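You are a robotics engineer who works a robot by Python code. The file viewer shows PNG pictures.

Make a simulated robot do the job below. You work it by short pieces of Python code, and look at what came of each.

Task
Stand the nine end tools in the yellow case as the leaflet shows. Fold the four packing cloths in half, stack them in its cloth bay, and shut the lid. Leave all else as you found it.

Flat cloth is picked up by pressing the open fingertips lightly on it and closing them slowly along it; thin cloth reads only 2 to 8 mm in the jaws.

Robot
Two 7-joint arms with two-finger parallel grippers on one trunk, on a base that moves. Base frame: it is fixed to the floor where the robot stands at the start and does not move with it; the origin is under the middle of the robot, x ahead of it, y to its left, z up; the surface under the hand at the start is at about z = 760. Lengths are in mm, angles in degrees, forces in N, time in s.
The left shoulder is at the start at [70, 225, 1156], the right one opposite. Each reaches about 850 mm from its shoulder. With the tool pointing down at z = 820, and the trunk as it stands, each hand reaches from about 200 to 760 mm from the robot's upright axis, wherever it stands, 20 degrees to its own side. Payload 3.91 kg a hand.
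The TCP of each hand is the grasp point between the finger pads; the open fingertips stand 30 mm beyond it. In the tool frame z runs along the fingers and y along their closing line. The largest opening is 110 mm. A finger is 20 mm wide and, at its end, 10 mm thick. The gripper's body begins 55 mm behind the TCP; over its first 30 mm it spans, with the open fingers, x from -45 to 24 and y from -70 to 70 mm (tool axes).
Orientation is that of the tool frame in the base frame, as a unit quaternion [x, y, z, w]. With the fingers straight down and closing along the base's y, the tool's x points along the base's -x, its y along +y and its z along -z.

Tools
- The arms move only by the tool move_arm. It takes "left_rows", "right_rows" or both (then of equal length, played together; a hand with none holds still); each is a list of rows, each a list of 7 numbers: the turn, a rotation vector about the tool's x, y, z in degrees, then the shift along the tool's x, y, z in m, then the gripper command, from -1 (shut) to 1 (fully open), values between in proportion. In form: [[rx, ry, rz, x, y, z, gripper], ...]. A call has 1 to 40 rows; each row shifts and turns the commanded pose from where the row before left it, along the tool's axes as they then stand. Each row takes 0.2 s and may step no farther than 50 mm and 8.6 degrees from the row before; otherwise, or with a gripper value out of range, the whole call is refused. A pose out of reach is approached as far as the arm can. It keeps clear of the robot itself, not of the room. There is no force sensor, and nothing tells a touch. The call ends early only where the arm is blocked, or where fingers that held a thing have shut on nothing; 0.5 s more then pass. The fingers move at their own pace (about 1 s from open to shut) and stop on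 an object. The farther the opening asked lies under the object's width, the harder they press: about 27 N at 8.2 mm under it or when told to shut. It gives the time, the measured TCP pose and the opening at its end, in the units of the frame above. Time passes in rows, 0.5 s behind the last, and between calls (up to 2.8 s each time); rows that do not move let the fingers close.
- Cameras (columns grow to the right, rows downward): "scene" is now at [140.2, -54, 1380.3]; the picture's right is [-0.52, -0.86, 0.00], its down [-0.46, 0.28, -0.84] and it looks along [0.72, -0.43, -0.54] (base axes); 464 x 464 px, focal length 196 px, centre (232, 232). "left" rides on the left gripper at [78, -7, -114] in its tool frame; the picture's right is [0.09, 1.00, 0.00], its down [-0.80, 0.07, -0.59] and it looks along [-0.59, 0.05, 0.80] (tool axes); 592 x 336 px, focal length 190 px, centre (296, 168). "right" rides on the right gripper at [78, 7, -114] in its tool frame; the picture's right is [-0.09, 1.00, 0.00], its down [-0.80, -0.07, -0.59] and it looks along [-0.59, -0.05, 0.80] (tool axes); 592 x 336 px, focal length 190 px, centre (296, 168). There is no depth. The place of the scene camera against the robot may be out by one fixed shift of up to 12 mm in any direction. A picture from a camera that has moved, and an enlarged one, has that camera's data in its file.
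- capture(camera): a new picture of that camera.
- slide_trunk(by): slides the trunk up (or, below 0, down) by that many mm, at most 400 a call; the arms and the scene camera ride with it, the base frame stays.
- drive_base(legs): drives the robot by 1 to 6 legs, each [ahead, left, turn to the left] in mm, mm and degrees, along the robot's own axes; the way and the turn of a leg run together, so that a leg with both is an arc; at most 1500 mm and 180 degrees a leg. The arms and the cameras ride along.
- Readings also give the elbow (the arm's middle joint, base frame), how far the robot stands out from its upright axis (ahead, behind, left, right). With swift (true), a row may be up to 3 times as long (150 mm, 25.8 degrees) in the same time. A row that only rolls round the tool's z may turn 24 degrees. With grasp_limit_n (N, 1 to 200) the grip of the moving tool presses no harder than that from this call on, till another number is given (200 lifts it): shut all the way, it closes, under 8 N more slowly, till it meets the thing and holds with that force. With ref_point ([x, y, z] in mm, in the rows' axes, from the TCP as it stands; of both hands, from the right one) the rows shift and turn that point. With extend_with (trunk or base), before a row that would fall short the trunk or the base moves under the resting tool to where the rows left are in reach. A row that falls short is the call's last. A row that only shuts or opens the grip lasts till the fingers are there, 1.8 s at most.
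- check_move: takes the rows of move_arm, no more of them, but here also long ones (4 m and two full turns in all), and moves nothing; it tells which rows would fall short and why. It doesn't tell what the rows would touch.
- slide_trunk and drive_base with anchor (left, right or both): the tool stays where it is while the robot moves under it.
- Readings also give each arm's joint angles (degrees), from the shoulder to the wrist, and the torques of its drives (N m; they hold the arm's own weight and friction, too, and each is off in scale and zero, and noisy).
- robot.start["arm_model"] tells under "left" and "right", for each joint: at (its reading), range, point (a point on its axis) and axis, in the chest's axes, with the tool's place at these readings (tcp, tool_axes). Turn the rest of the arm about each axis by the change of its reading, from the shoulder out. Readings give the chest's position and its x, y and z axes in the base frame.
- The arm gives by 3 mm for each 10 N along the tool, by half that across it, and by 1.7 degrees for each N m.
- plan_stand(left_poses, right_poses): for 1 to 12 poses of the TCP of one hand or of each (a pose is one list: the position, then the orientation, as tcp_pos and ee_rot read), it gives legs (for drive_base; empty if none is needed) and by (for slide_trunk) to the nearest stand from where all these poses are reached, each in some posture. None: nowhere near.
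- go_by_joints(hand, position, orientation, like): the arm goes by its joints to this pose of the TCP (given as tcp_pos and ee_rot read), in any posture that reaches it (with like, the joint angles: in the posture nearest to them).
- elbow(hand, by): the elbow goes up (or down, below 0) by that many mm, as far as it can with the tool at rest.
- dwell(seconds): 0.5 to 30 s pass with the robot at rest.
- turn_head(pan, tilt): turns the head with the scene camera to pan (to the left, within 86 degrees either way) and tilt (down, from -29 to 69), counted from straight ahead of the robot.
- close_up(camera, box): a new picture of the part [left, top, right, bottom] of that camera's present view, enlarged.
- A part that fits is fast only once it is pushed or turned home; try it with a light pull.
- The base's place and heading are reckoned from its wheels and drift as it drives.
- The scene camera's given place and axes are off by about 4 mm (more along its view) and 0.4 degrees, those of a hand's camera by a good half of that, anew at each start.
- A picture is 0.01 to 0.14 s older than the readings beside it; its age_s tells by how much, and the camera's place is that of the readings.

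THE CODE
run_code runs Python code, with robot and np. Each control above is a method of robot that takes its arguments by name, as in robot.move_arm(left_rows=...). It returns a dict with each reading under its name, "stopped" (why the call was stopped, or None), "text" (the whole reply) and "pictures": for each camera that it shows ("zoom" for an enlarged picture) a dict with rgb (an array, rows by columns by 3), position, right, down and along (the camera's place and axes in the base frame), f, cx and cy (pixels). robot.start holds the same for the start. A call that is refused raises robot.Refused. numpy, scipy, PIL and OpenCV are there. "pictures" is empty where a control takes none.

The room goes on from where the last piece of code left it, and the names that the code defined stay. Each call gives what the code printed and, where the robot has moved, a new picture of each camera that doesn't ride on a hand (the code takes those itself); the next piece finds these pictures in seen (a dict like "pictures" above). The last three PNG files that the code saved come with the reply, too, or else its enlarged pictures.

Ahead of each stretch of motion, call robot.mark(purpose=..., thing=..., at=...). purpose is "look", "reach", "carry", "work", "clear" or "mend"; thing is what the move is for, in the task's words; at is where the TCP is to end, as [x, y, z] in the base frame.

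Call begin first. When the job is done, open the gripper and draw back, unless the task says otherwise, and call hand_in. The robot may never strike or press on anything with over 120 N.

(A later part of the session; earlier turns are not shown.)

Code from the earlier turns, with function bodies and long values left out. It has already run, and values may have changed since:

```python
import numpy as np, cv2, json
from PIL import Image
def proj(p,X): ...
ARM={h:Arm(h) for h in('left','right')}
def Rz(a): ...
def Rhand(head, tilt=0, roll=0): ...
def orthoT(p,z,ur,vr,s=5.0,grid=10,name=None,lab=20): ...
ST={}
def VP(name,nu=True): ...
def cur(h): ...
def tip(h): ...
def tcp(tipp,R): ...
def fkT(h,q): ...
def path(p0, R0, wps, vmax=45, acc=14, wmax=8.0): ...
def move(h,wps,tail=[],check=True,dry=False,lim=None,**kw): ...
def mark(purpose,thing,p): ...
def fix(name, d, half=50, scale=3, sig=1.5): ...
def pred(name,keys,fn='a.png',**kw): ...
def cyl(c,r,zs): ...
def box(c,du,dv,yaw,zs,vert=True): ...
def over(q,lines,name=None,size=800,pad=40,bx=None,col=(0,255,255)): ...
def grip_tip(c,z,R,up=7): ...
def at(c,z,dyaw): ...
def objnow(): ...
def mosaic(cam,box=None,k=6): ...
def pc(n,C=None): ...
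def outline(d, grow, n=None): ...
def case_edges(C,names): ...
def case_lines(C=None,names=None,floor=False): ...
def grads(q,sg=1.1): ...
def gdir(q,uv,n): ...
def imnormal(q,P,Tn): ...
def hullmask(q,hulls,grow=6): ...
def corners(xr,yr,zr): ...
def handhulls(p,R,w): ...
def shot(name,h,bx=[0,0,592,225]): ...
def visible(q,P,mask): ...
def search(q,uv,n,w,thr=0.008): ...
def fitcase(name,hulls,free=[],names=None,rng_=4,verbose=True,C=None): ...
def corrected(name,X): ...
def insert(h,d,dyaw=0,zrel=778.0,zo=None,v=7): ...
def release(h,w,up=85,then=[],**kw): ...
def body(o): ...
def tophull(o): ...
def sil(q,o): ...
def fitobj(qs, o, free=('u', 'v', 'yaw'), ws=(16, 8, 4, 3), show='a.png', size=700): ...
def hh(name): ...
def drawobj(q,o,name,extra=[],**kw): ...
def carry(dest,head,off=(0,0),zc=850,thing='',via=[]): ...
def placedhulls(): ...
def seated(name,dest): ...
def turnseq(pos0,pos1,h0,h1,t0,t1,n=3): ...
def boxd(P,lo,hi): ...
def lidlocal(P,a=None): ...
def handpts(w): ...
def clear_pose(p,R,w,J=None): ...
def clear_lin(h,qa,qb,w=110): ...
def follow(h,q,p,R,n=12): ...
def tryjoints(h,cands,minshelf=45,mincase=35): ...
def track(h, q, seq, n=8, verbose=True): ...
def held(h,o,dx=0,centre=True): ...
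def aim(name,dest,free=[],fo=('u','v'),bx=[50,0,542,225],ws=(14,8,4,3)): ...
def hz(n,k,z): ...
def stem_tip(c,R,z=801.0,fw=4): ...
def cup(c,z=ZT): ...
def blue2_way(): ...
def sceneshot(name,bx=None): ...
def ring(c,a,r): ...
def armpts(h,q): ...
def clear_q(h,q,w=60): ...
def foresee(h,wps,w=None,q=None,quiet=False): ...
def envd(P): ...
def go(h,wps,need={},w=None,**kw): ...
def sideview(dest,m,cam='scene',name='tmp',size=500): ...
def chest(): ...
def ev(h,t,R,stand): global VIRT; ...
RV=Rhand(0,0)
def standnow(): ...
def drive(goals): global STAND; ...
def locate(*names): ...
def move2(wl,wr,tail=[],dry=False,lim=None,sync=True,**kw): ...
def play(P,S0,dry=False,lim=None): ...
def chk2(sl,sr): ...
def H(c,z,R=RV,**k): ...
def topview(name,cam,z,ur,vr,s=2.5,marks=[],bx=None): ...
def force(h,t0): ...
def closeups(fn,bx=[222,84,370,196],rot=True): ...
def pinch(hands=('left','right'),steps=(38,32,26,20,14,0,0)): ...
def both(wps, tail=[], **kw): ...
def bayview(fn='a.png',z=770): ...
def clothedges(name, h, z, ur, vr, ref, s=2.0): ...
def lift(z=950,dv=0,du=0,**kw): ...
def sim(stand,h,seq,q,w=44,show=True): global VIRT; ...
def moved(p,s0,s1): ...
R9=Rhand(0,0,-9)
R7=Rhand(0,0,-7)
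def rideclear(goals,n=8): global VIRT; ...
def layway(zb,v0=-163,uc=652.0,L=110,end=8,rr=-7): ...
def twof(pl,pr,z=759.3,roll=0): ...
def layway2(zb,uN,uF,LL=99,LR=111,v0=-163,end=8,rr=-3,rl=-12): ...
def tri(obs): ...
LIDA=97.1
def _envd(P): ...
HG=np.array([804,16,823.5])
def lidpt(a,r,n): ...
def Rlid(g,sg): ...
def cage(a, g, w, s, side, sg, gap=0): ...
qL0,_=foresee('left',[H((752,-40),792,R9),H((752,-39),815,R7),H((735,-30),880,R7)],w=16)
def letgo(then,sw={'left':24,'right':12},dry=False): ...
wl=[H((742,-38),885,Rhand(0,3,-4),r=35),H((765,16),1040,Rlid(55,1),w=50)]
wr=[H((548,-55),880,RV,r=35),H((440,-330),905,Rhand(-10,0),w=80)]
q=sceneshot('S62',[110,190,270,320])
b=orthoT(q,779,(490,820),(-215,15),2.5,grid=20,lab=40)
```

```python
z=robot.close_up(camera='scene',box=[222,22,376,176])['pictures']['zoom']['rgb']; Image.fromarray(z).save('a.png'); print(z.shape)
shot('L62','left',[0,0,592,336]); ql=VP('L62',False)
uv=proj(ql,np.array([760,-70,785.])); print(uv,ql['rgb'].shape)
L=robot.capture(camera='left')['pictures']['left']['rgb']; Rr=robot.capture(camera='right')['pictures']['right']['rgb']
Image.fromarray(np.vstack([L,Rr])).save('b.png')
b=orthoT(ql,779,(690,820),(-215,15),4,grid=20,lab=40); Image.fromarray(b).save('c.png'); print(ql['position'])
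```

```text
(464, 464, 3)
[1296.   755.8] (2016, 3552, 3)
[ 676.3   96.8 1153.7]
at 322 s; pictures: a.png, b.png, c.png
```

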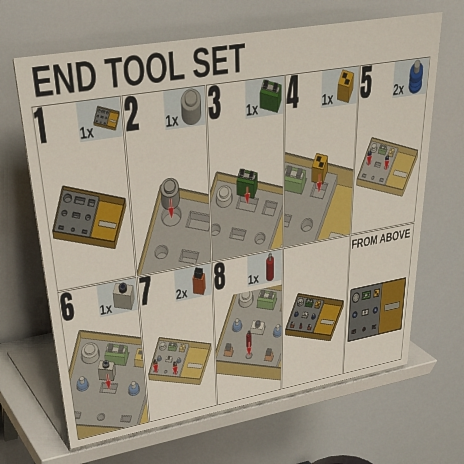

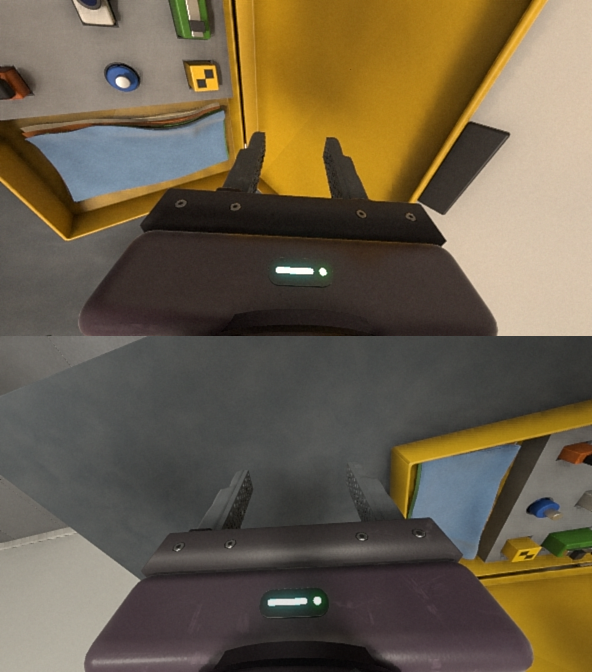

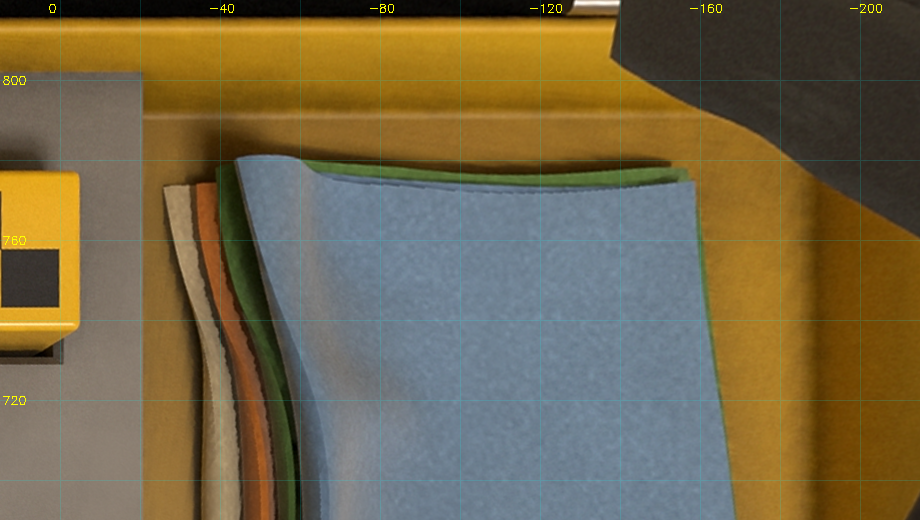

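```python
q0=np.array(ST['left_joint angles'])
for st in [(-20,16,-21),(10,16,-21),(40,16,-21),(10,-20,-21)]:
    print(st); q=q0
    seq=[((790,16),1180,Rlid(58,1))]
    for a,g,w,s,sd in [(97,60,50,15,1),(86,66,16,12,1),(60,60,14,13,-1),(30,52,25,14,-1),(0,45,43,18,-1)]:
        t,R=cage(a,g,w,s,sd,1); seq.append((t[:2],t[2],R))
    VIRT=st+(1317,)
    for c,z,R in seq:
        q,cl=foresee('left',[H(c,z,R)],q=q,quiet=True,w=30); print('   ',np.round(c),round(z),q.round(),'elbow',fkT('left',q)[2][3].round(),'margin',cl['margin'],'wall',cl['wall'],'shelf',cl['shelf'])
    VIRT=None
```

```text
(-20, 16, -21)
    [790  16] 1180 [ 107.   23. -105.   46.  -72.   -5.   43.] elbow [ 416.  197. 1398.] margin 12 wall 86 shelf 184
    [848.  16.] 1119 [  99.    5. -146.   17.  -51.   34.   55.] elbow [ 410.  107. 1350.] margin -3 wall 30 shelf 176
    [798.  16.] 1135 [ 108.   10. -137.   32.  -61.   29.   51.] elbow [ 409.  137. 1396.] margin 4 wall 38 shelf 181
    [666.  16.] 1105 [ 121.   33. -127.   91.  -63.   -4.   76.] elbow [ 394.  261. 1439.] margin 16 wall 97 shelf 187
    [548.  16.] 995 [ 111.   31. -132.  115.  -63.  -33.  101.] elbow [ 411.  245. 1401.] margin 15 wall 229 shelf 191
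    [506.  16.] 840 [  87.   17. -140.  102.  -54.  -56.  109.] elbow [ 423.  169. 1285.] margin 7 wall 287 shelf 223
(10, 16, -21)
    [790  16] 1180 [ 109.   29. -103.   59.  -75.   -8.   50.] elbow [ 443.  227. 1401.] margin 9 wall 86 shelf 180
    [848.  16.] 1119 [ 100.   15. -109.   28.  -66.    1.   36.] elbow [ 449.  151. 1361.] margin 11 wall 27 shelf 181
    [798.  16.] 1135 [ 104.   21. -105.   42.  -75.   -0.   42.] elbow [ 449.  186. 1382.] margin 9 wall 35 shelf 183
    [666.  16.] 1105 [ 104.   41. -101.   95.  -80.  -18.   73.] elbow [ 438.  290. 1373.] margin 4 wall 97 shelf 187
    [548.  16.] 995 [  94.   39. -110.  118.  -80.  -43.  102.] elbow [ 447.  277. 1327.] margin 4 wall 222 shelf 191
    [506.  16.] 840 [  76.   26. -126.  104.  -60.  -67.  102.] elbow [ 446.  217. 1239.] margin 6 wall 251 shelf 223
(40, 16, -21)
    [790  16] 1180 [ 110.   33. -102.   69.  -77.  -11.   55.] elbow [ 470.  248. 1403.] margin 7 wall 86 shelf 176
    [848.  16.] 1119 [ 102.   24. -106.   47.  -68.   -5.   44.] elbow [ 482.  199. 1371.] margin 8 wall 27 shelf 181
    [798.  16.] 1135 [ 105.   28. -103.   56.  -77.   -4.   49.] elbow [ 478.  219. 1386.] margin 7 wall 35 shelf 183
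    [666.  16.] 1105 [ 105.   43. -100.  102.  -82.  -19.   79.] elbow [ 465.  296. 1375.] margin 2 wall 97 shelf 187
    [548.  16.] 995 [  98.   35. -115.  123.  -83.  -42.  112.] elbow [ 481.  256. 1343.] margin 1 wall 221 shelf 191
    [506.  16.] 840 [  76.   19. -129.  105.  -73.  -66.  121.] elbow [ 474.  180. 1235.] margin 2 wall 277 shelf 223
(10, -20, -21)
    [790  16] 1180 [ 110.   35. -103.   63.  -74.   -9.   48.] elbow [ 439.  223. 1400.] margin 10 wall 86 shelf 151
    [848.  16.] 1119 [ 101.   23. -108.   37.  -66.   -1.   37.] elbow [ 453.  157. 1366.] margin 11 wall 27 shelf 181
    [798.  16.] 1135 [ 105.   28. -105.   48.  -75.   -1.   41.] elbow [ 449.  185. 1383.] margin 9 wall 35 shelf 183
    [666.  16.] 1105 [ 105.   48. -102.   99.  -79.  -18.   70.] elbow [ 426.  286. 1371.] margin 5 wall 97 shelf 187
    [548.  16.] 995 [  94.   48. -111.  123.  -77.  -45.   96.] elbow [ 432.  283. 1326.] margin 6 wall 222 shelf 191
    [506.  16.] 840 [  78.   34. -131.  109.  -48.  -69.   91.] elbow [ 444.  221. 1251.] margin 10 wall 244 shelf 223
at 322 s; pictures: none, as the robot has not moved
```

```python
mark('reach','lid',(670,0,1065))
rideclear([(18,0,-21)])
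drive([(18,0,-21)])
q=sceneshot('S63',[60,90,400,330])
pred('S63',['foamBR','yBR','p6BL','p8BL','cFR','cFL','h1','h2','tabTL','tabTR','cBR','lidBL'],half=40,scale=3,cols=6)
```

```text
{('left', 'shelf'): 161, ('left', 'lid'): 80, ('left', 'tab'): 94, ('left', 'case'): 214, ('left', 'table'): 262, ('left', 'wall'): 120, ('right', 'shelf'): 200, ('right', 'lid'): 352, ('right', 'tab'): 460, ('right', 'case'): 137, ('right', 'table'): 147, ('right', 'wall'): 417}
drove [[-81. -48.  -0.]] None t 324.1 stand [ 17.3   2.8 -20.8]
['foamBR', 'yBR', 'p6BL', 'p8BL', 'cFR', 'cFL', 'h1', 'h2', 'tabTL', 'tabTR', 'cBR', 'lidBL']
at 324 s; pictures: scene, a.png
```

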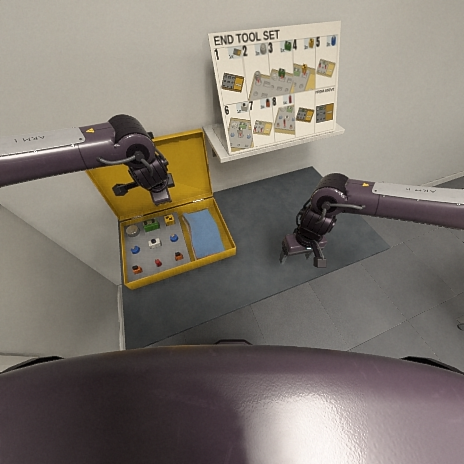

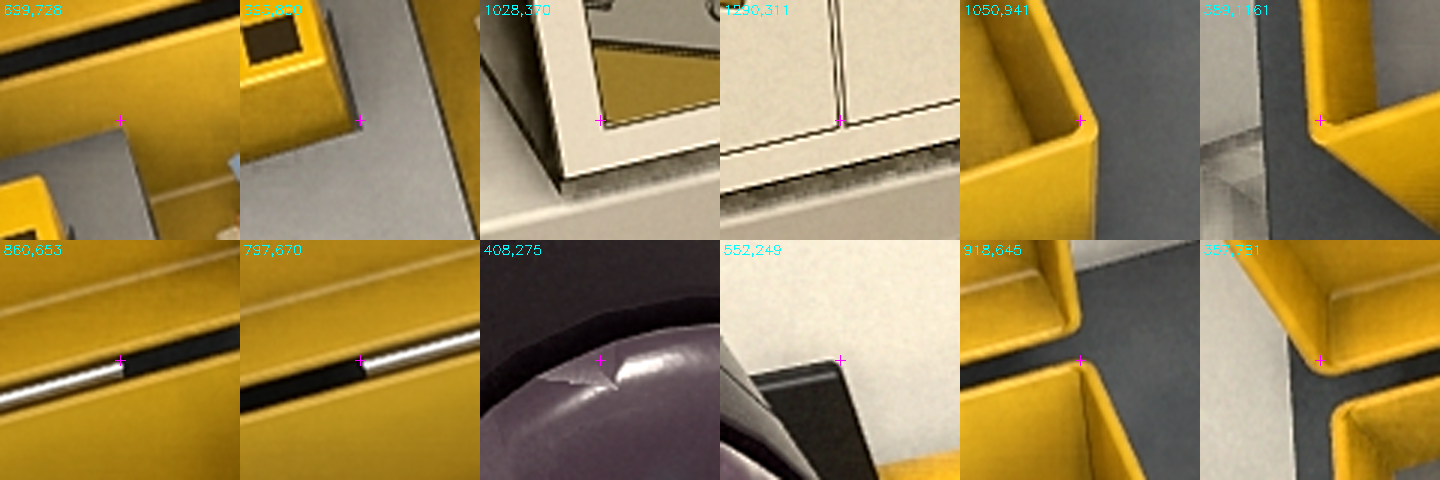

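```python
fix('S63',{'foamBR':(123,128),'yBR':(363,129),'p6BL':(604,129),'p8BL':(842,128),'h1':(124,368),'h2':(364,368),'tabTR':(840,365)},half=40); locate('S63')
print(tip('left'))
t0,Rt=cage(97.1,60,52,15,1,1,gap=5); d60=np.array([0.5,0,-0.866]); pre=t0-42*d60
mark('reach','lid',tuple(tcp(t0,Rt)))
r=go('left',[H(pre[:2],pre[2],Rt,w=52)],w=52,need={'tab':6,'lid':10},vmax=35,acc=10)
def lidoverlay(name,a,fn,bx=[150,40,450,230]):
    shot(name,'left',bx); q=VP(name,False); im=np.ascontiguousarray(q['rgb']).copy()
    def P(r,n,v): p=lidpt(a,r,n); p[1]=v; return p
    def line(p,p2,c):
        X=np.array([proj(q,p+s*(p2-p)) for s in np.linspace(0,1,12)]); cv2.polylines(im,[X.round().astype(np.int32)],False,c,1,cv2.LINE_AA)
    for v in(-24,56):
        pts=[P(302,14,v),P(325.5,14,v),P(325.5,19,v),P(302,19,v)]
        for i in range(3): line(pts[i],pts[i+1],(255,0,255))
    for r_,n_ in((325.5,14),(325.5,19),(302,14)): line(P(r_,n_,-24),P(r_,n_,56),(255,0,255))
    for r_,n_ in((302,0),(302,28.5)): line(P(r_,n_,-198),P(r_,n_,70),(0,255,255))
    im=cv2.resize(im,(1200,int(1200*im.shape[0]/im.shape[1])),interpolation=cv2.INTER_AREA); Image.fromarray(im).save(fn); return q
lidoverlay('L63',97.1,'a.png',[150,20,450,210])
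```

```text
stand offset [ 2.04 -2.66  0.25] rms 0.27 stand [ 19.4   3.  -20.9]
[ 671.8   -0.5 1040.5]
foreseen q [ 106.   24. -106.   45.  -71.   -3.   42.] elbow [ 458.  189. 1389.] {'shelf': 166, 'lid': 32, 'tab': 25, 'case': 243, 'table': 280, 'wall': 34, 'margin': 13}
9 rows; stopped: None t 326.3
left tip [ 832.4   16.3 1157.1] head -90.2 tilt -0.1 roll 30.0 w 52.8 q [ 106.   26. -103.   48.  -72.   -6.   42.] elbow [ 457.  198. 1388.] chest z 1317.1
   clear now {'shelf': 200, 'lid': 41, 'tab': 29, 'case': 318, 'table': 380, 'wall': 35}
at 326 s; pictures: scene, a.png
```

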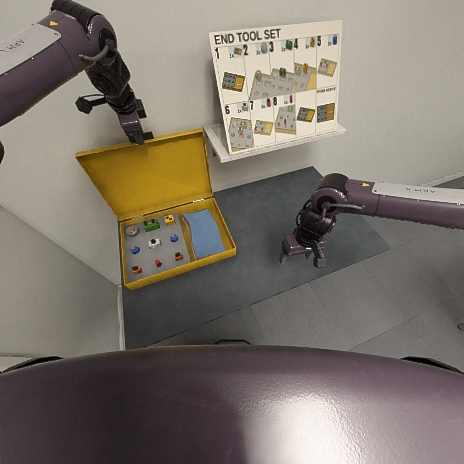

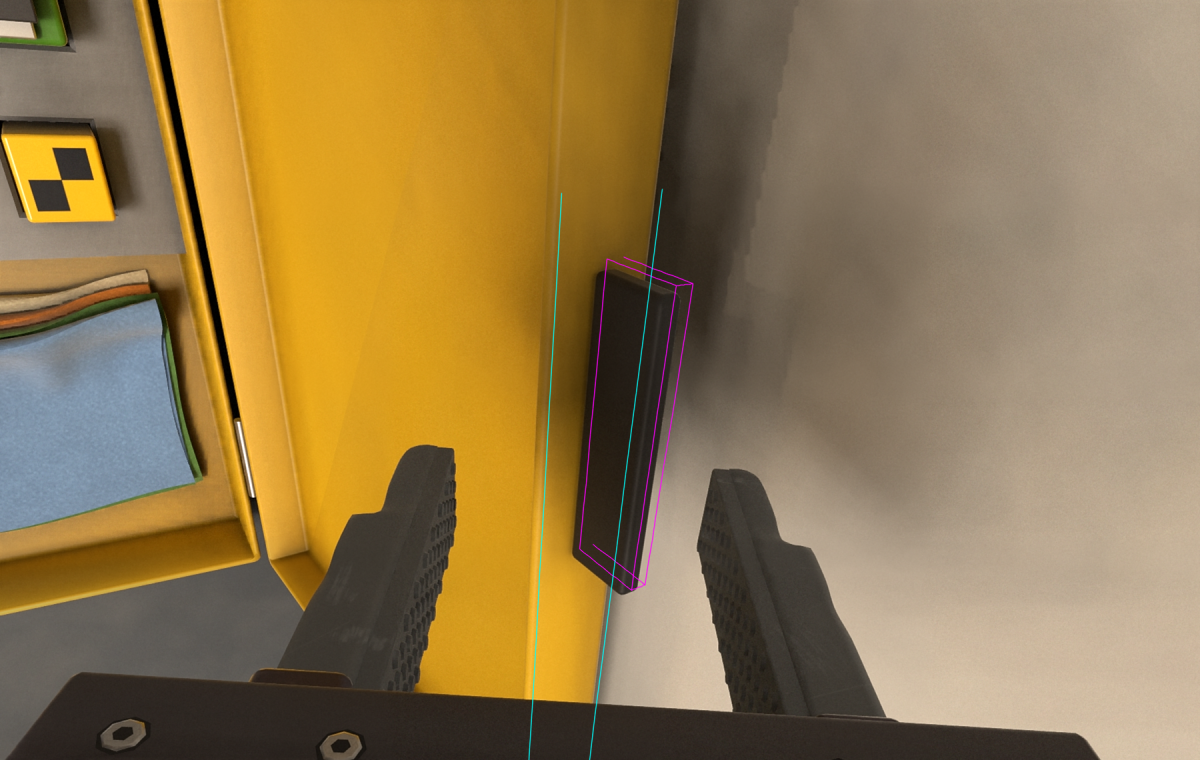

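```python
HG=np.array([802,15,822.5])
def lidlocal(P,a=None):
    a=np.radians(LIDA if a is None else a); d=P-np.array([HG[0],0,HG[2]]); e1=np.array([-np.cos(a),0,np.sin(a)]); e2=np.array([np.sin(a),0,np.cos(a)])
    return np.stack([d@e1,d[...,1],d@e2],-1)
def cp(a,g,w,s,side,gap=0,wc=None):
    t,R=cage(a,g,w,s,side,1,gap); return (tcp(t,R),R,w if wc is None else wc)
def fingerclear(pose,a,w):
    global LIDA; keep=LIDA; LIDA=a
    p,R,_=pose; L=[]
    for s in(1,-1):
        L.append(corners(np.array([-10,10.]),s*np.linspace(w/2,w/2+10,6),np.linspace(3,30,28))); L.append(corners(np.array([-10,10.]),s*np.linspace(w/2,w/2+16,6),np.linspace(-55,3,30)))
    L.append(corners(np.array([-45,24.]),np.linspace(-68,68,30),np.linspace(-100,-55,6)))
    e=envd(np.vstack(L)@R.T+p); LIDA=keep
    return {k:round(float(e[k].min()),1) for k in('lid','tab','case','wall','table')}
S0={'left':cur('left')}
a0=cp(97.1,60,52,15,1,gap=4.5)
P=path(*S0['left'],[dict(p=a0[0],R=a0[1],v=12)],acc=5); A=[97.1]*len(P); Wd=[52]*len(P)
for a,g,w,s,gap in [(97.1,60,52,15,1.5),(96.4,60.5,50,15,0),(95.2,61.5,47,14.5,0),(93.6,62.7,44,14,0),(91.8,64,41,13,0),(90.2,65.5,38,12,0),(88.8,67,34,11.3,0),(87.9,67.7,28,11,0),(87.4,68,21,11,0),(87,68,14,11,0)]:
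    P.append(cp(a,g,w,s,1,gap)); A.append(a); Wd.append(w)
for i,(p,a,w) in enumerate(zip(P,A,Wd)): print(a,w,np.round(p[0]+30*p[1][:,2],1),fingerclear(p,a,w),'late grip',fingerclear(p,a,Wd[max(i-1,0)])['lid'],'early',fingerclear(p,a,Wd[min(i+1,len(P)-1)])['lid'])
play({'left':P},S0,dry=True)
```

```text
97.1 52 [ 834.5   16.1 1152.6] {'lid': 32.4, 'tab': 21.9, 'case': 311.6, 'wall': 31.3, 'table': 373.6} late grip 32.4 early 32.4
97.1 52 [ 838.7   15.8 1143.7] {'lid': 24.7, 'tab': 13.4, 'case': 302.7, 'wall': 27.1, 'table': 364.7} late grip 24.7 early 24.7
97.1 52 [ 843.7   15.5 1132.9] {'lid': 17.7, 'tab': 5.8, 'case': 292.1, 'wall': 22.1, 'table': 353.9} late grip 17.7 early 17.7
97.1 52 [ 847.9   15.2 1123.9] {'lid': 14.8, 'tab': 4.9, 'case': 283.3, 'wall': 17.9, 'table': 344.9} late grip 14.8 early 14.8
97.1 52 [ 850.    15.  1119.4] {'lid': 14.6, 'tab': 4.5, 'case': 279.0, 'wall': 15.9, 'table': 340.4} late grip 14.6 early 14.6
97.1 52 [ 847.4   15.  1117.9] {'lid': 12.5, 'tab': 1.5, 'case': 277.3, 'wall': 18.5, 'table': 338.9} late grip 12.5 early 11.8
96.4 50 [ 842.8   15.  1118.5] {'lid': 11.3, 'tab': -0.0, 'case': 278.5, 'wall': 23.7, 'table': 340.3} late grip 11.9 early 10.5
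95.2 47 [ 836.7   15.  1121. ] {'lid': 11.4, 'tab': 0.3, 'case': 282.1, 'wall': 30.9, 'table': 344.0} late grip 12.3 early 10.6
93.6 44 [ 828.3   15.  1123.6] {'lid': 11.5, 'tab': -0.0, 'case': 286.0, 'wall': 40.3, 'table': 348.0} late grip 12.3 early 10.7
91.8 41 [ 818.5   15.  1126.6] {'lid': 11.4, 'tab': 0.0, 'case': 290.2, 'wall': 51.1, 'table': 352.2} late grip 12.7 early 10.0
90.2 38 [ 809.8   15.  1129.1] {'lid': 10.5, 'tab': 0.0, 'case': 294.3, 'wall': 60.5, 'table': 356.1} late grip 11.9 early 8.7
88.8 34 [ 802.9   15.  1131.3] {'lid': 8.4, 'tab': 0.1, 'case': 298.2, 'wall': 64.7, 'table': 359.7} late grip 10.2 early 5.8
87.9 28 [ 800.3   15.  1133. ] {'lid': 4.9, 'tab': 0.0, 'case': 301.4, 'wall': 66.1, 'table': 362.9} late grip 6.8 early 4.5
87.4 21 [ 800.6   15.  1134.4] {'lid': 4.9, 'tab': 0.0, 'case': 304.0, 'wall': 65.2, 'table': 365.7} late grip 4.9 early 4.9
87 14 [ 801.6   15.  1135.7] {'lid': 5.3, 'tab': 0.0, 'case': 306.5, 'wall': 64.2, 'table': 368.4} late grip 5.0 early 5.3
15 rows: every row is in reach
at 326 s; pictures: scene
```

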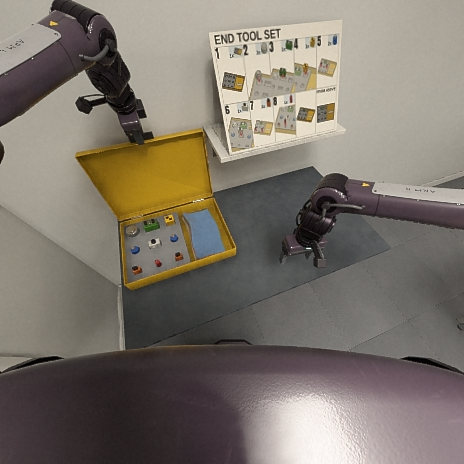

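```python
r=play({'left':P[:5]},S0)
tqA=np.array(ST['left_joint torques'])
lidoverlay('L64',97.1,'b.png',[190,60,410,200])
if r is not None and r['stopped'] is None:
    mark('work','lid',tuple(P[-1][0]))
    r=play({'left':P[5:]},{'left':cur('left')})
    lidoverlay('L65',87,'a.png',[190,60,410,200])
    q=sceneshot('S64',[60,90,400,330])
    pred('S64',['foamBR','yBR','cFR','cFL','h1','h2'],fn='c.png',half=40,scale=3,cols=6)
```

```text
5 rows; stopped: None t 328.3
left tip [ 850.3   15.6 1119.7] head -90.2 tilt -0.1 roll 30.1 w 52.8 q [ 101.   23. -104.   41.  -68.   -5.   39.] elbow [ 461.  181. 1368.] chest z 1317.1
10 rows; stopped: None t 330.7
left tip [ 800.8   14.3 1135.7] head -89.5 tilt 0.2 roll 21.9 w 14.4 q [ 108.   24. -112.   48.  -74.    6.   46.] elbow [ 455.  189. 1399.] chest z 1318.1
['foamBR', 'yBR', 'cFR', 'cFL', 'h1', 'h2']
at 331 s; pictures: scene, b.png, a.png, c.png
```

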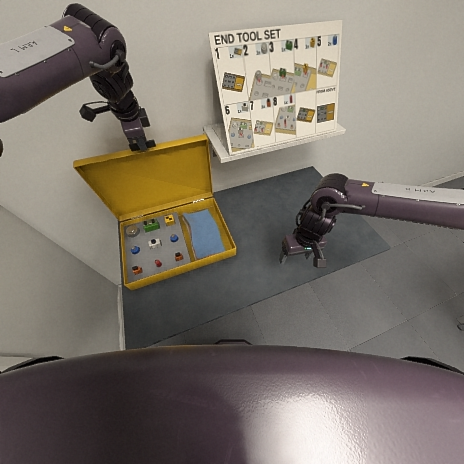

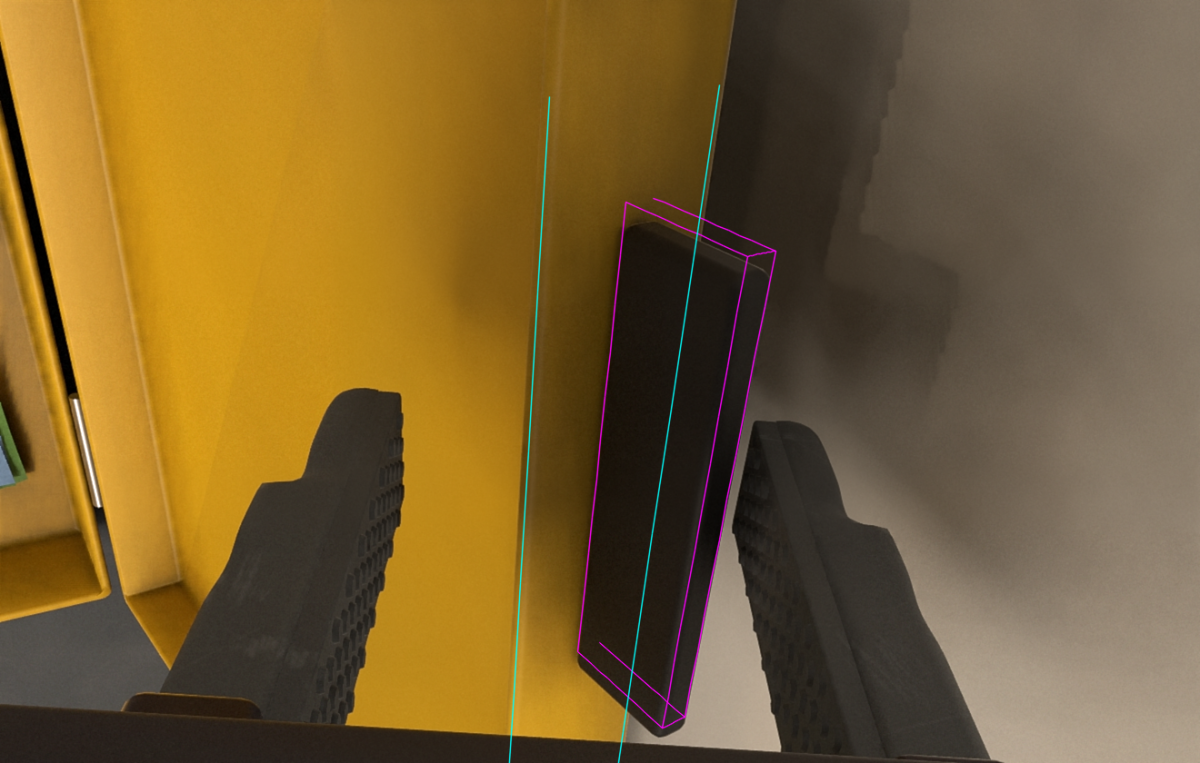

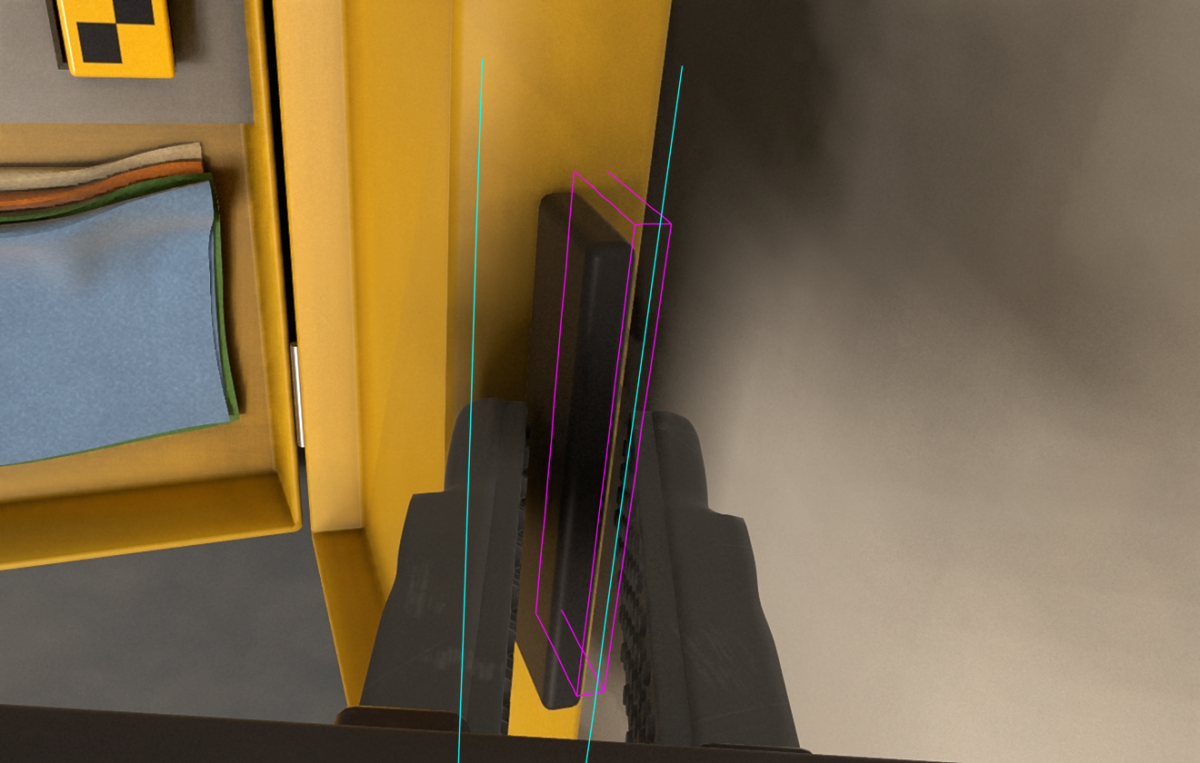

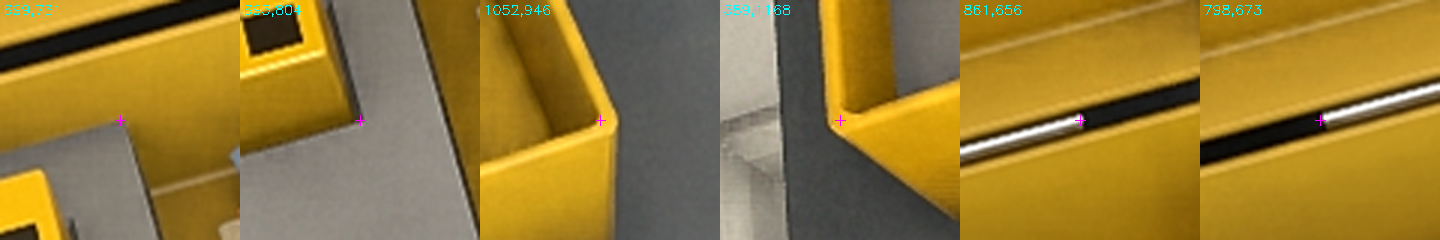

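```python
def cp2(a,g,w,rt=311.5,dn=0):
    b=np.radians(a-g); gr=np.radians(g); c=np.array([np.sin(gr),0,np.cos(gr)])
    n=13.5-(max(0,-np.tan(b))*(325.5-rt))+dn
    t=lidpt(a,rt,n)+c*w/2; R=Rlid(g,1); return (tcp(t,R),R,w)
A=[85.2,83,80,76.5,72.5,68.5,64.5,61,58,56,55]
Gm=np.interp(A,[55,86],[59,68])
P=[cp2(a,g,14) for a,g in zip(A,Gm)]
for p,a in zip(P,A): print(a,np.round(p[0]+30*p[1][:,2],1),fingerclear(p,a,14))
mark('work','lid',tuple(P[-1][0]))
r=play({'left':P},{'left':cur('left')})
lidoverlay('L66',55,'a.png',[190,60,410,200])
```

```text
85.2 [ 795.9   15.  1136.7] {'lid': 6.5, 'tab': 0.5, 'case': 307.6, 'wall': 70.3, 'table': 369.3}
83 [ 783.9   15.  1136. ] {'lid': 6.8, 'tab': 0.5, 'case': 307.6, 'wall': 83.5, 'table': 368.4}
80 [ 767.6   15.  1134.4] {'lid': 7.1, 'tab': 0.5, 'case': 307.6, 'wall': 101.4, 'table': 366.6}
76.5 [ 748.8   15.  1131.5] {'lid': 7.5, 'tab': 0.5, 'case': 307.6, 'wall': 122.1, 'table': 363.4}
72.5 [ 727.5   15.  1126.7] {'lid': 8.0, 'tab': 0.5, 'case': 307.6, 'wall': 145.5, 'table': 358.3}
68.5 [ 706.6   15.  1120.5] {'lid': 8.5, 'tab': 0.5, 'case': 307.7, 'wall': 168.5, 'table': 351.7}
64.5 [ 686.2   15.  1112.8] {'lid': 9.0, 'tab': 0.5, 'case': 306.7, 'wall': 191.1, 'table': 343.7}
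61 [ 668.9   15.  1104.9] {'lid': 9.5, 'tab': 0.5, 'case': 298.6, 'wall': 210.3, 'table': 335.6}
58 [ 654.    15.  1097.1] {'lid': 9.0, 'tab': 0.5, 'case': 290.6, 'wall': 226.8, 'table': 327.6}
56 [ 644.4   15.  1091.4] {'lid': 8.6, 'tab': 0.5, 'case': 284.7, 'wall': 237.6, 'table': 321.7}
55 [ 639.6   15.  1088.5] {'lid': 8.4, 'tab': 0.5, 'case': 281.7, 'wall': 242.8, 'table': 318.7}
11 rows; stopped: None t 333.8
left tip [ 639.3   15.5 1088.1] head -89.9 tilt 0.2 roll 30.8 w 14.6 q [ 113.   44. -113.  108.  -75.  -17.   82.] elbow [ 433.  293. 1400.] chest z 1316.5
at 334 s; pictures: scene, a.png
```

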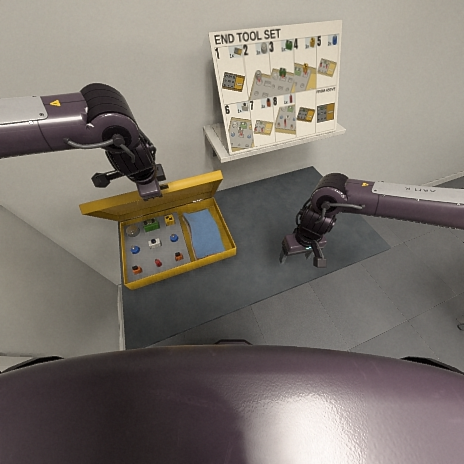

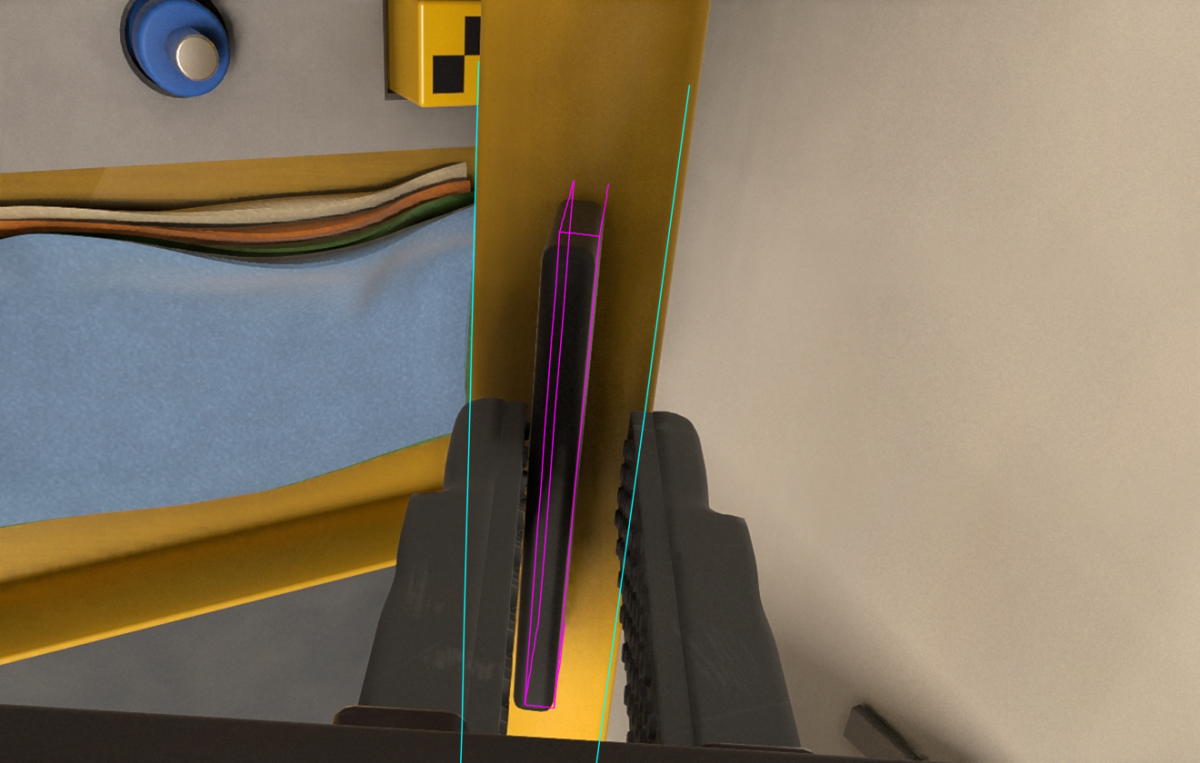

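```python
A=[53.8,51.5,48,44,39.5,35,30.5,26,21.5,17.3,13.5,10.2,7.4,5.2,3.5,2.2,1.2,0.4,-0.2,-0.8]
Gm=np.interp(A,[0,55],[45,59]); RT=np.interp(A,[30,55],[310,311.5])
P=[]
for i,(a,g,rt) in enumerate(zip(A,Gm,RT)):
    b=np.radians(a-g); nl=13.5-max(0,-np.tan(b))*(325.5-rt); w=(37-nl)/np.cos(b); w=min(w,14+5*(i+1))
    P.append(cp2(a,g,w,rt))
for p,a in zip(P,A): print(a,round(p[2],1),np.round(p[0]+30*p[1][:,2],1),fingerclear(p,max(a,0),p[2]))
mark('work','lid',tuple(P[-1][0]))
r=play({'left':P},{'left':cur('left')})
lidoverlay('L67',0,'a.png',[150,20,450,210])
q=sceneshot('S65',[100,190,260,310]); Image.fromarray(q['rgb']).save('b.png')
```

```text
53.8 19 [ 636.1   15.  1086. ] {'lid': 8.3, 'tab': 0.5, 'case': 276.3, 'wall': 244.2, 'table': 314.9}
51.5 24 [ 627.7   15.  1079.8] {'lid': 9.3, 'tab': 0.5, 'case': 265.2, 'wall': 250.6, 'table': 307.2}
48 26.2 [ 613.1   15.  1068.2] {'lid': 9.1, 'tab': 0.6, 'case': 248.0, 'wall': 264.4, 'table': 294.7}
44 27.3 [ 596.9   15.  1053.4] {'lid': 8.8, 'tab': 0.5, 'case': 228.1, 'wall': 280.4, 'table': 279.3}
39.5 28.7 [ 580.1   15.  1035.5] {'lid': 8.5, 'tab': 0.6, 'case': 205.3, 'wall': 297.0, 'table': 260.5}
35 30.3 [ 564.8   15.  1016.2] {'lid': 8.3, 'tab': 0.5, 'case': 182.1, 'wall': 311.8, 'table': 240.4}
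30.5 32.2 [551.3  15.  995.8] {'lid': 8.0, 'tab': 0.5, 'case': 158.6, 'wall': 324.9, 'table': 219.0}
26 34.3 [539.5  15.  974.5] {'lid': 8.0, 'tab': 0.6, 'case': 135.0, 'wall': 336.2, 'table': 196.6}
21.5 36.7 [529.5  15.  952.4] {'lid': 8.0, 'tab': 0.4, 'case': 111.3, 'wall': 345.6, 'table': 173.3}
17.3 39.2 [522.   15.  931.1] {'lid': 8.0, 'tab': 0.6, 'case': 88.9, 'wall': 352.5, 'table': 150.8}
13.5 41.9 [516.9  15.  911.4] {'lid': 8.0, 'tab': 0.5, 'case': 68.5, 'wall': 357.0, 'table': 129.8}
10.2 44.5 [513.6  15.  894. ] {'lid': 8.0, 'tab': 0.4, 'case': 51.0, 'wall': 359.6, 'table': 111.3}
7.4 47.0 [511.8  15.  879.2] {'lid': 8.0, 'tab': 0.6, 'case': 36.8, 'wall': 360.7, 'table': 95.3}
5.2 49.2 [511.1  15.  867.5] {'lid': 8.0, 'tab': 0.4, 'case': 26.7, 'wall': 360.9, 'table': 82.7}
3.5 51.0 [510.8  15.  858.5] {'lid': 8.0, 'tab': 0.5, 'case': 20.1, 'wall': 360.7, 'table': 72.8}
2.2 52.5 [510.9  15.  851.6] {'lid': 8.1, 'tab': 0.5, 'case': 14.9, 'wall': 360.2, 'table': 65.3}
1.2 53.6 [511.1  15.  846.3] {'lid': 8.1, 'tab': 0.4, 'case': 11.8, 'wall': 359.7, 'table': 59.4}
0.4 54.6 [511.3  15.  842.1] {'lid': 8.2, 'tab': 0.4, 'case': 11.0, 'wall': 359.2, 'table': 54.8}
-0.2 55.5 [511.6  15.  838.9] {'lid': 7.6, 'tab': 1.2, 'case': 11.0, 'wall': 358.7, 'table': 51.2}
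-0.8 56.6 [512.1  15.  835.7] {'lid': 4.7, 'tab': 3.7, 'case': 10.9, 'wall': 357.9, 'table': 47.7}
Traceback (most recent call last):
  File "code168", line 8, in <module>
    mark('work','lid',tuple(P[-1][0]))
    ~~~~^^^^^^^^^^^^^^^^^^^^^^^^^^^^^^
  File "code25", line 71, in mark
    def mark(purpose,thing,p): robot.mark(purpose=purpose,thing=thing,at=toB(p))
                                                                         ~~~^^^
  File "code25", line 12, in toB
    def toB(p): A,b=W2B(); return [round(float(x),1) for x in A@np.asarray(p,float)+b]
                    ~~~^^
  File "code25", line 7, in W2B
    A=RT.T@R.T; b=RT.T@(c-R.T@(c+np.array([st[0],st[1],0]))); return A,b
      ~~~~^~~~
ValueError: matmul: Input operand 1 has a mismatch in its core dimension 0, with gufunc signature (n?,k),(k,m?)->(n?,m?) (size 3 is different from 20)
at 334 s; pictures: none, as the robot has not moved
```

```python
import linecache,re
RTIP=RT.copy()
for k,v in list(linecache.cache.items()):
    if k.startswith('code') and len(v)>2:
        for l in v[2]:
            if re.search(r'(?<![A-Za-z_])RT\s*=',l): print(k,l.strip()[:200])
RT=Rz(24.2); print(tip('left'),standnow())
```

```text
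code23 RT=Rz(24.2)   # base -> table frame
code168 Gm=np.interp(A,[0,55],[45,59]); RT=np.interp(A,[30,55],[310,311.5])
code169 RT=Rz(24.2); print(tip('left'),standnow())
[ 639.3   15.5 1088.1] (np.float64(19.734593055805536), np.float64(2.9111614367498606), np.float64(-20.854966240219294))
at 334 s; pictures: none, as the robot has not moved
```

```python
mark('work','lid',tuple(P[-1][0]))
r=play({'left':P},{'left':cur('left')})
lidoverlay('L67',0,'a.png',[150,20,450,210])
q=sceneshot('S65',[100,190,260,310]); Image.fromarray(q['rgb']).save('b.png')
```

```text
20 rows; stopped: None t 338.4
left tip [515.1  15.5 833.8] head -90.4 tilt -0.3 roll 45.4 w 56.4 q [  78.   26. -131.  106.  -59.  -67.  105.] elbow [ 457.  200. 1246.] chest z 1317.1
at 338 s; pictures: scene, a.png, b.png
```

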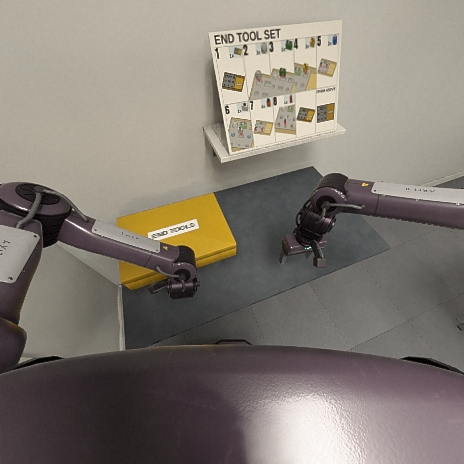

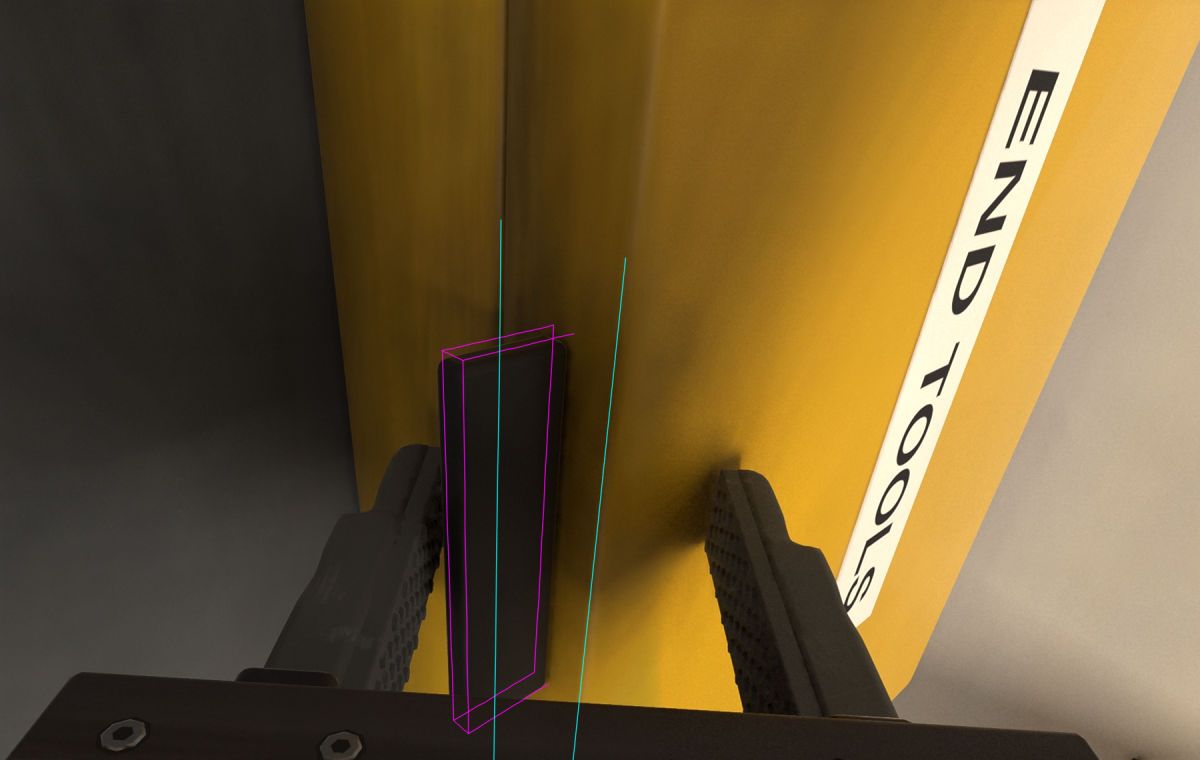

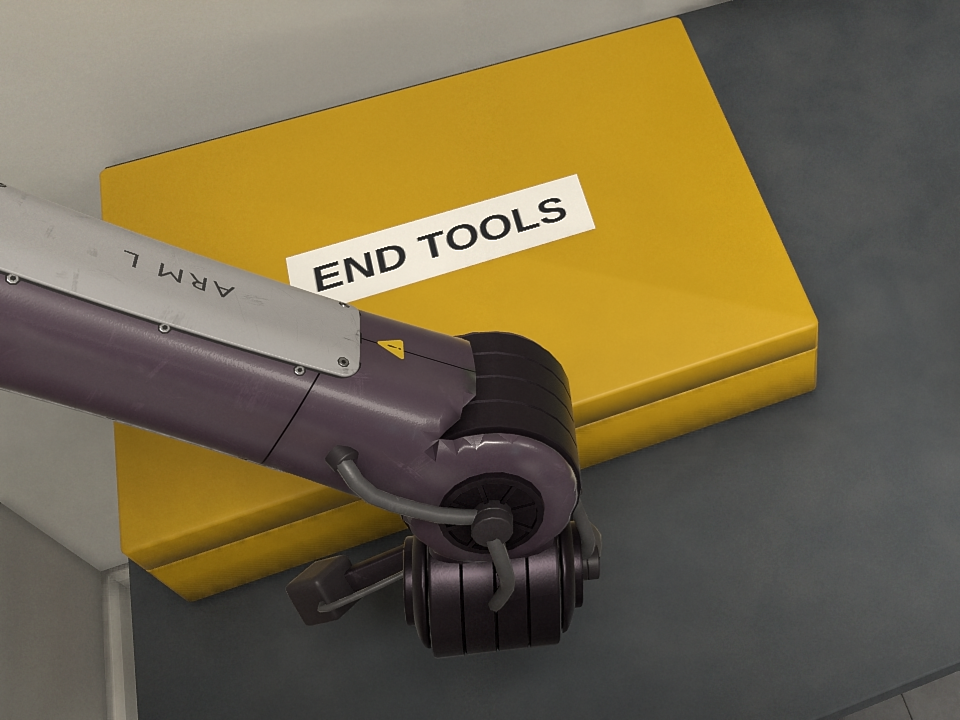

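```python
z=robot.close_up(camera='left',box=[245,50,325,150])['pictures']['zoom']['rgb']; Image.fromarray(np.clip(z.astype(float)*1.6,0,255).astype(np.uint8)).save('a.png')
Rr=robot.capture(camera='right')['pictures']['right']['rgb']; Image.fromarray(Rr).save('b.png')
z=robot.close_up(camera='scene',box=[205,230,245,270])['pictures']['zoom']['rgb']; Image.fromarray(cv2.resize(z,None,fx=2,fy=2,interpolation=cv2.INTER_CUBIC)).save('c.png')
```

```text
at 338 s; pictures: a.png, b.png, c.png
```

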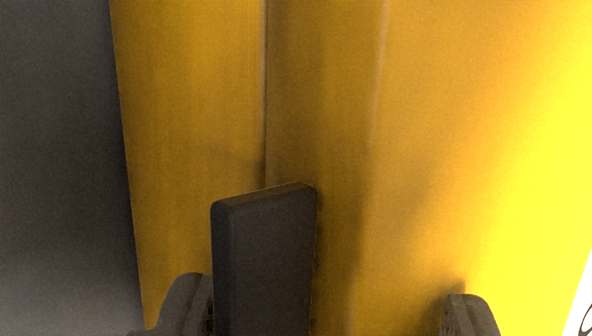

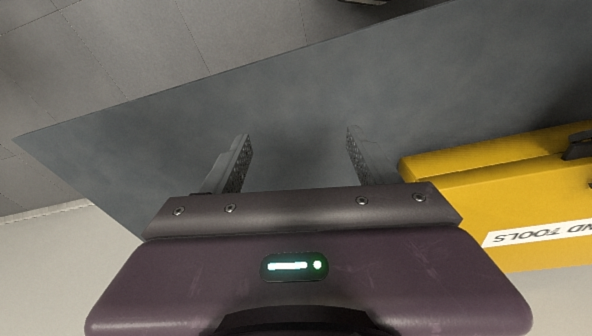

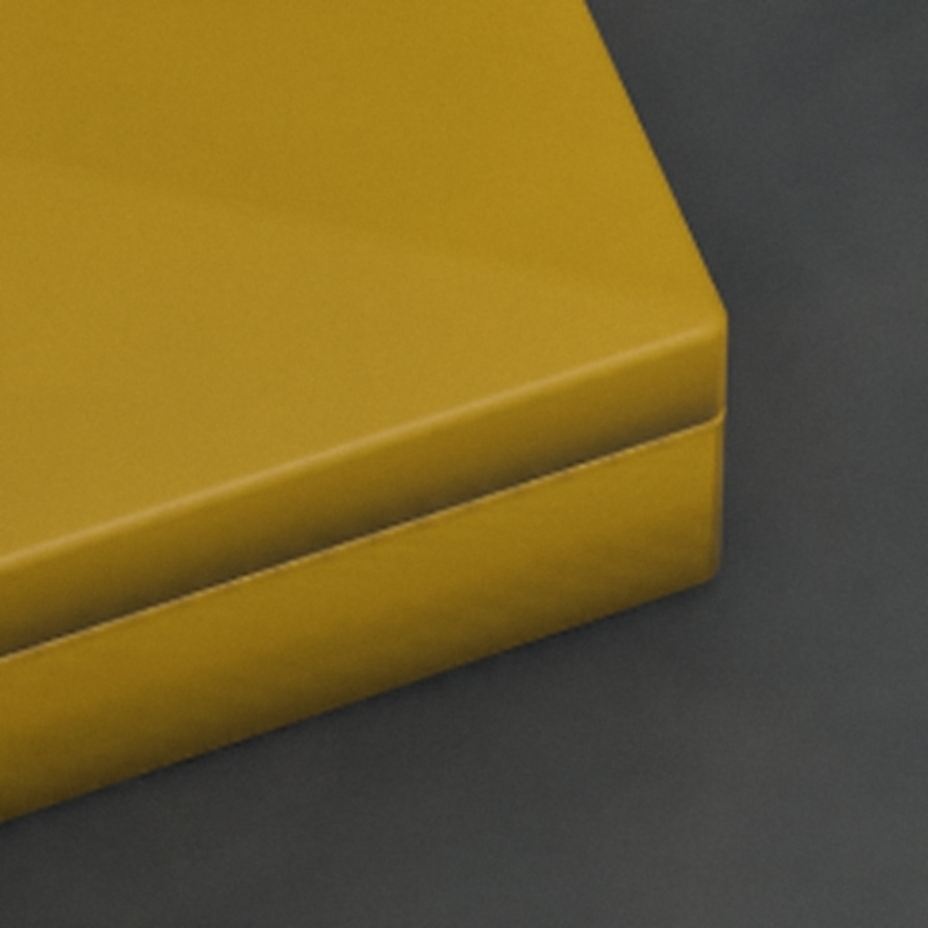

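```python
p,R=cur('left'); tq0=np.array(ST['left_joint torques'])
z0=robot.close_up(camera='scene',box=[205,230,245,270])['pictures']['zoom']
mark('work','lid',tuple(p+[-2,0,-9]))
r=move('left',[dict(p=p+[-2,0,-9],R=R,v=3.5)])
print('force',force('left',tq0).round(1),'cmd tip',(cur('left')[0]+30*R[:,2]).round(1))
z1=robot.close_up(camera='scene',box=[205,230,245,270])['pictures']['zoom']
Image.fromarray(np.hstack([z0['rgb'],z1['rgb']])).save('c.png'); print(z0['position'],z1['position'])
lidoverlay('L68',0,'a.png',[190,60,410,200])
```

```text
3 rows; stopped: None t 339.3
left tip [514.6  15.4 831.6] head -90.1 tilt -0.0 roll 46.7 w 58.6 q [  77.   25. -131.  104.  -58.  -69.  105.] elbow [ 456.  197. 1241.] chest z 1317.4
force [ 0.1  2.9 19.3] cmd tip [514.1  15.4 831.1]
[ 113.6  -98.7 1506.2] [ 111.3  -97.  1506.8]
at 339 s; pictures: scene, c.png, a.png
```

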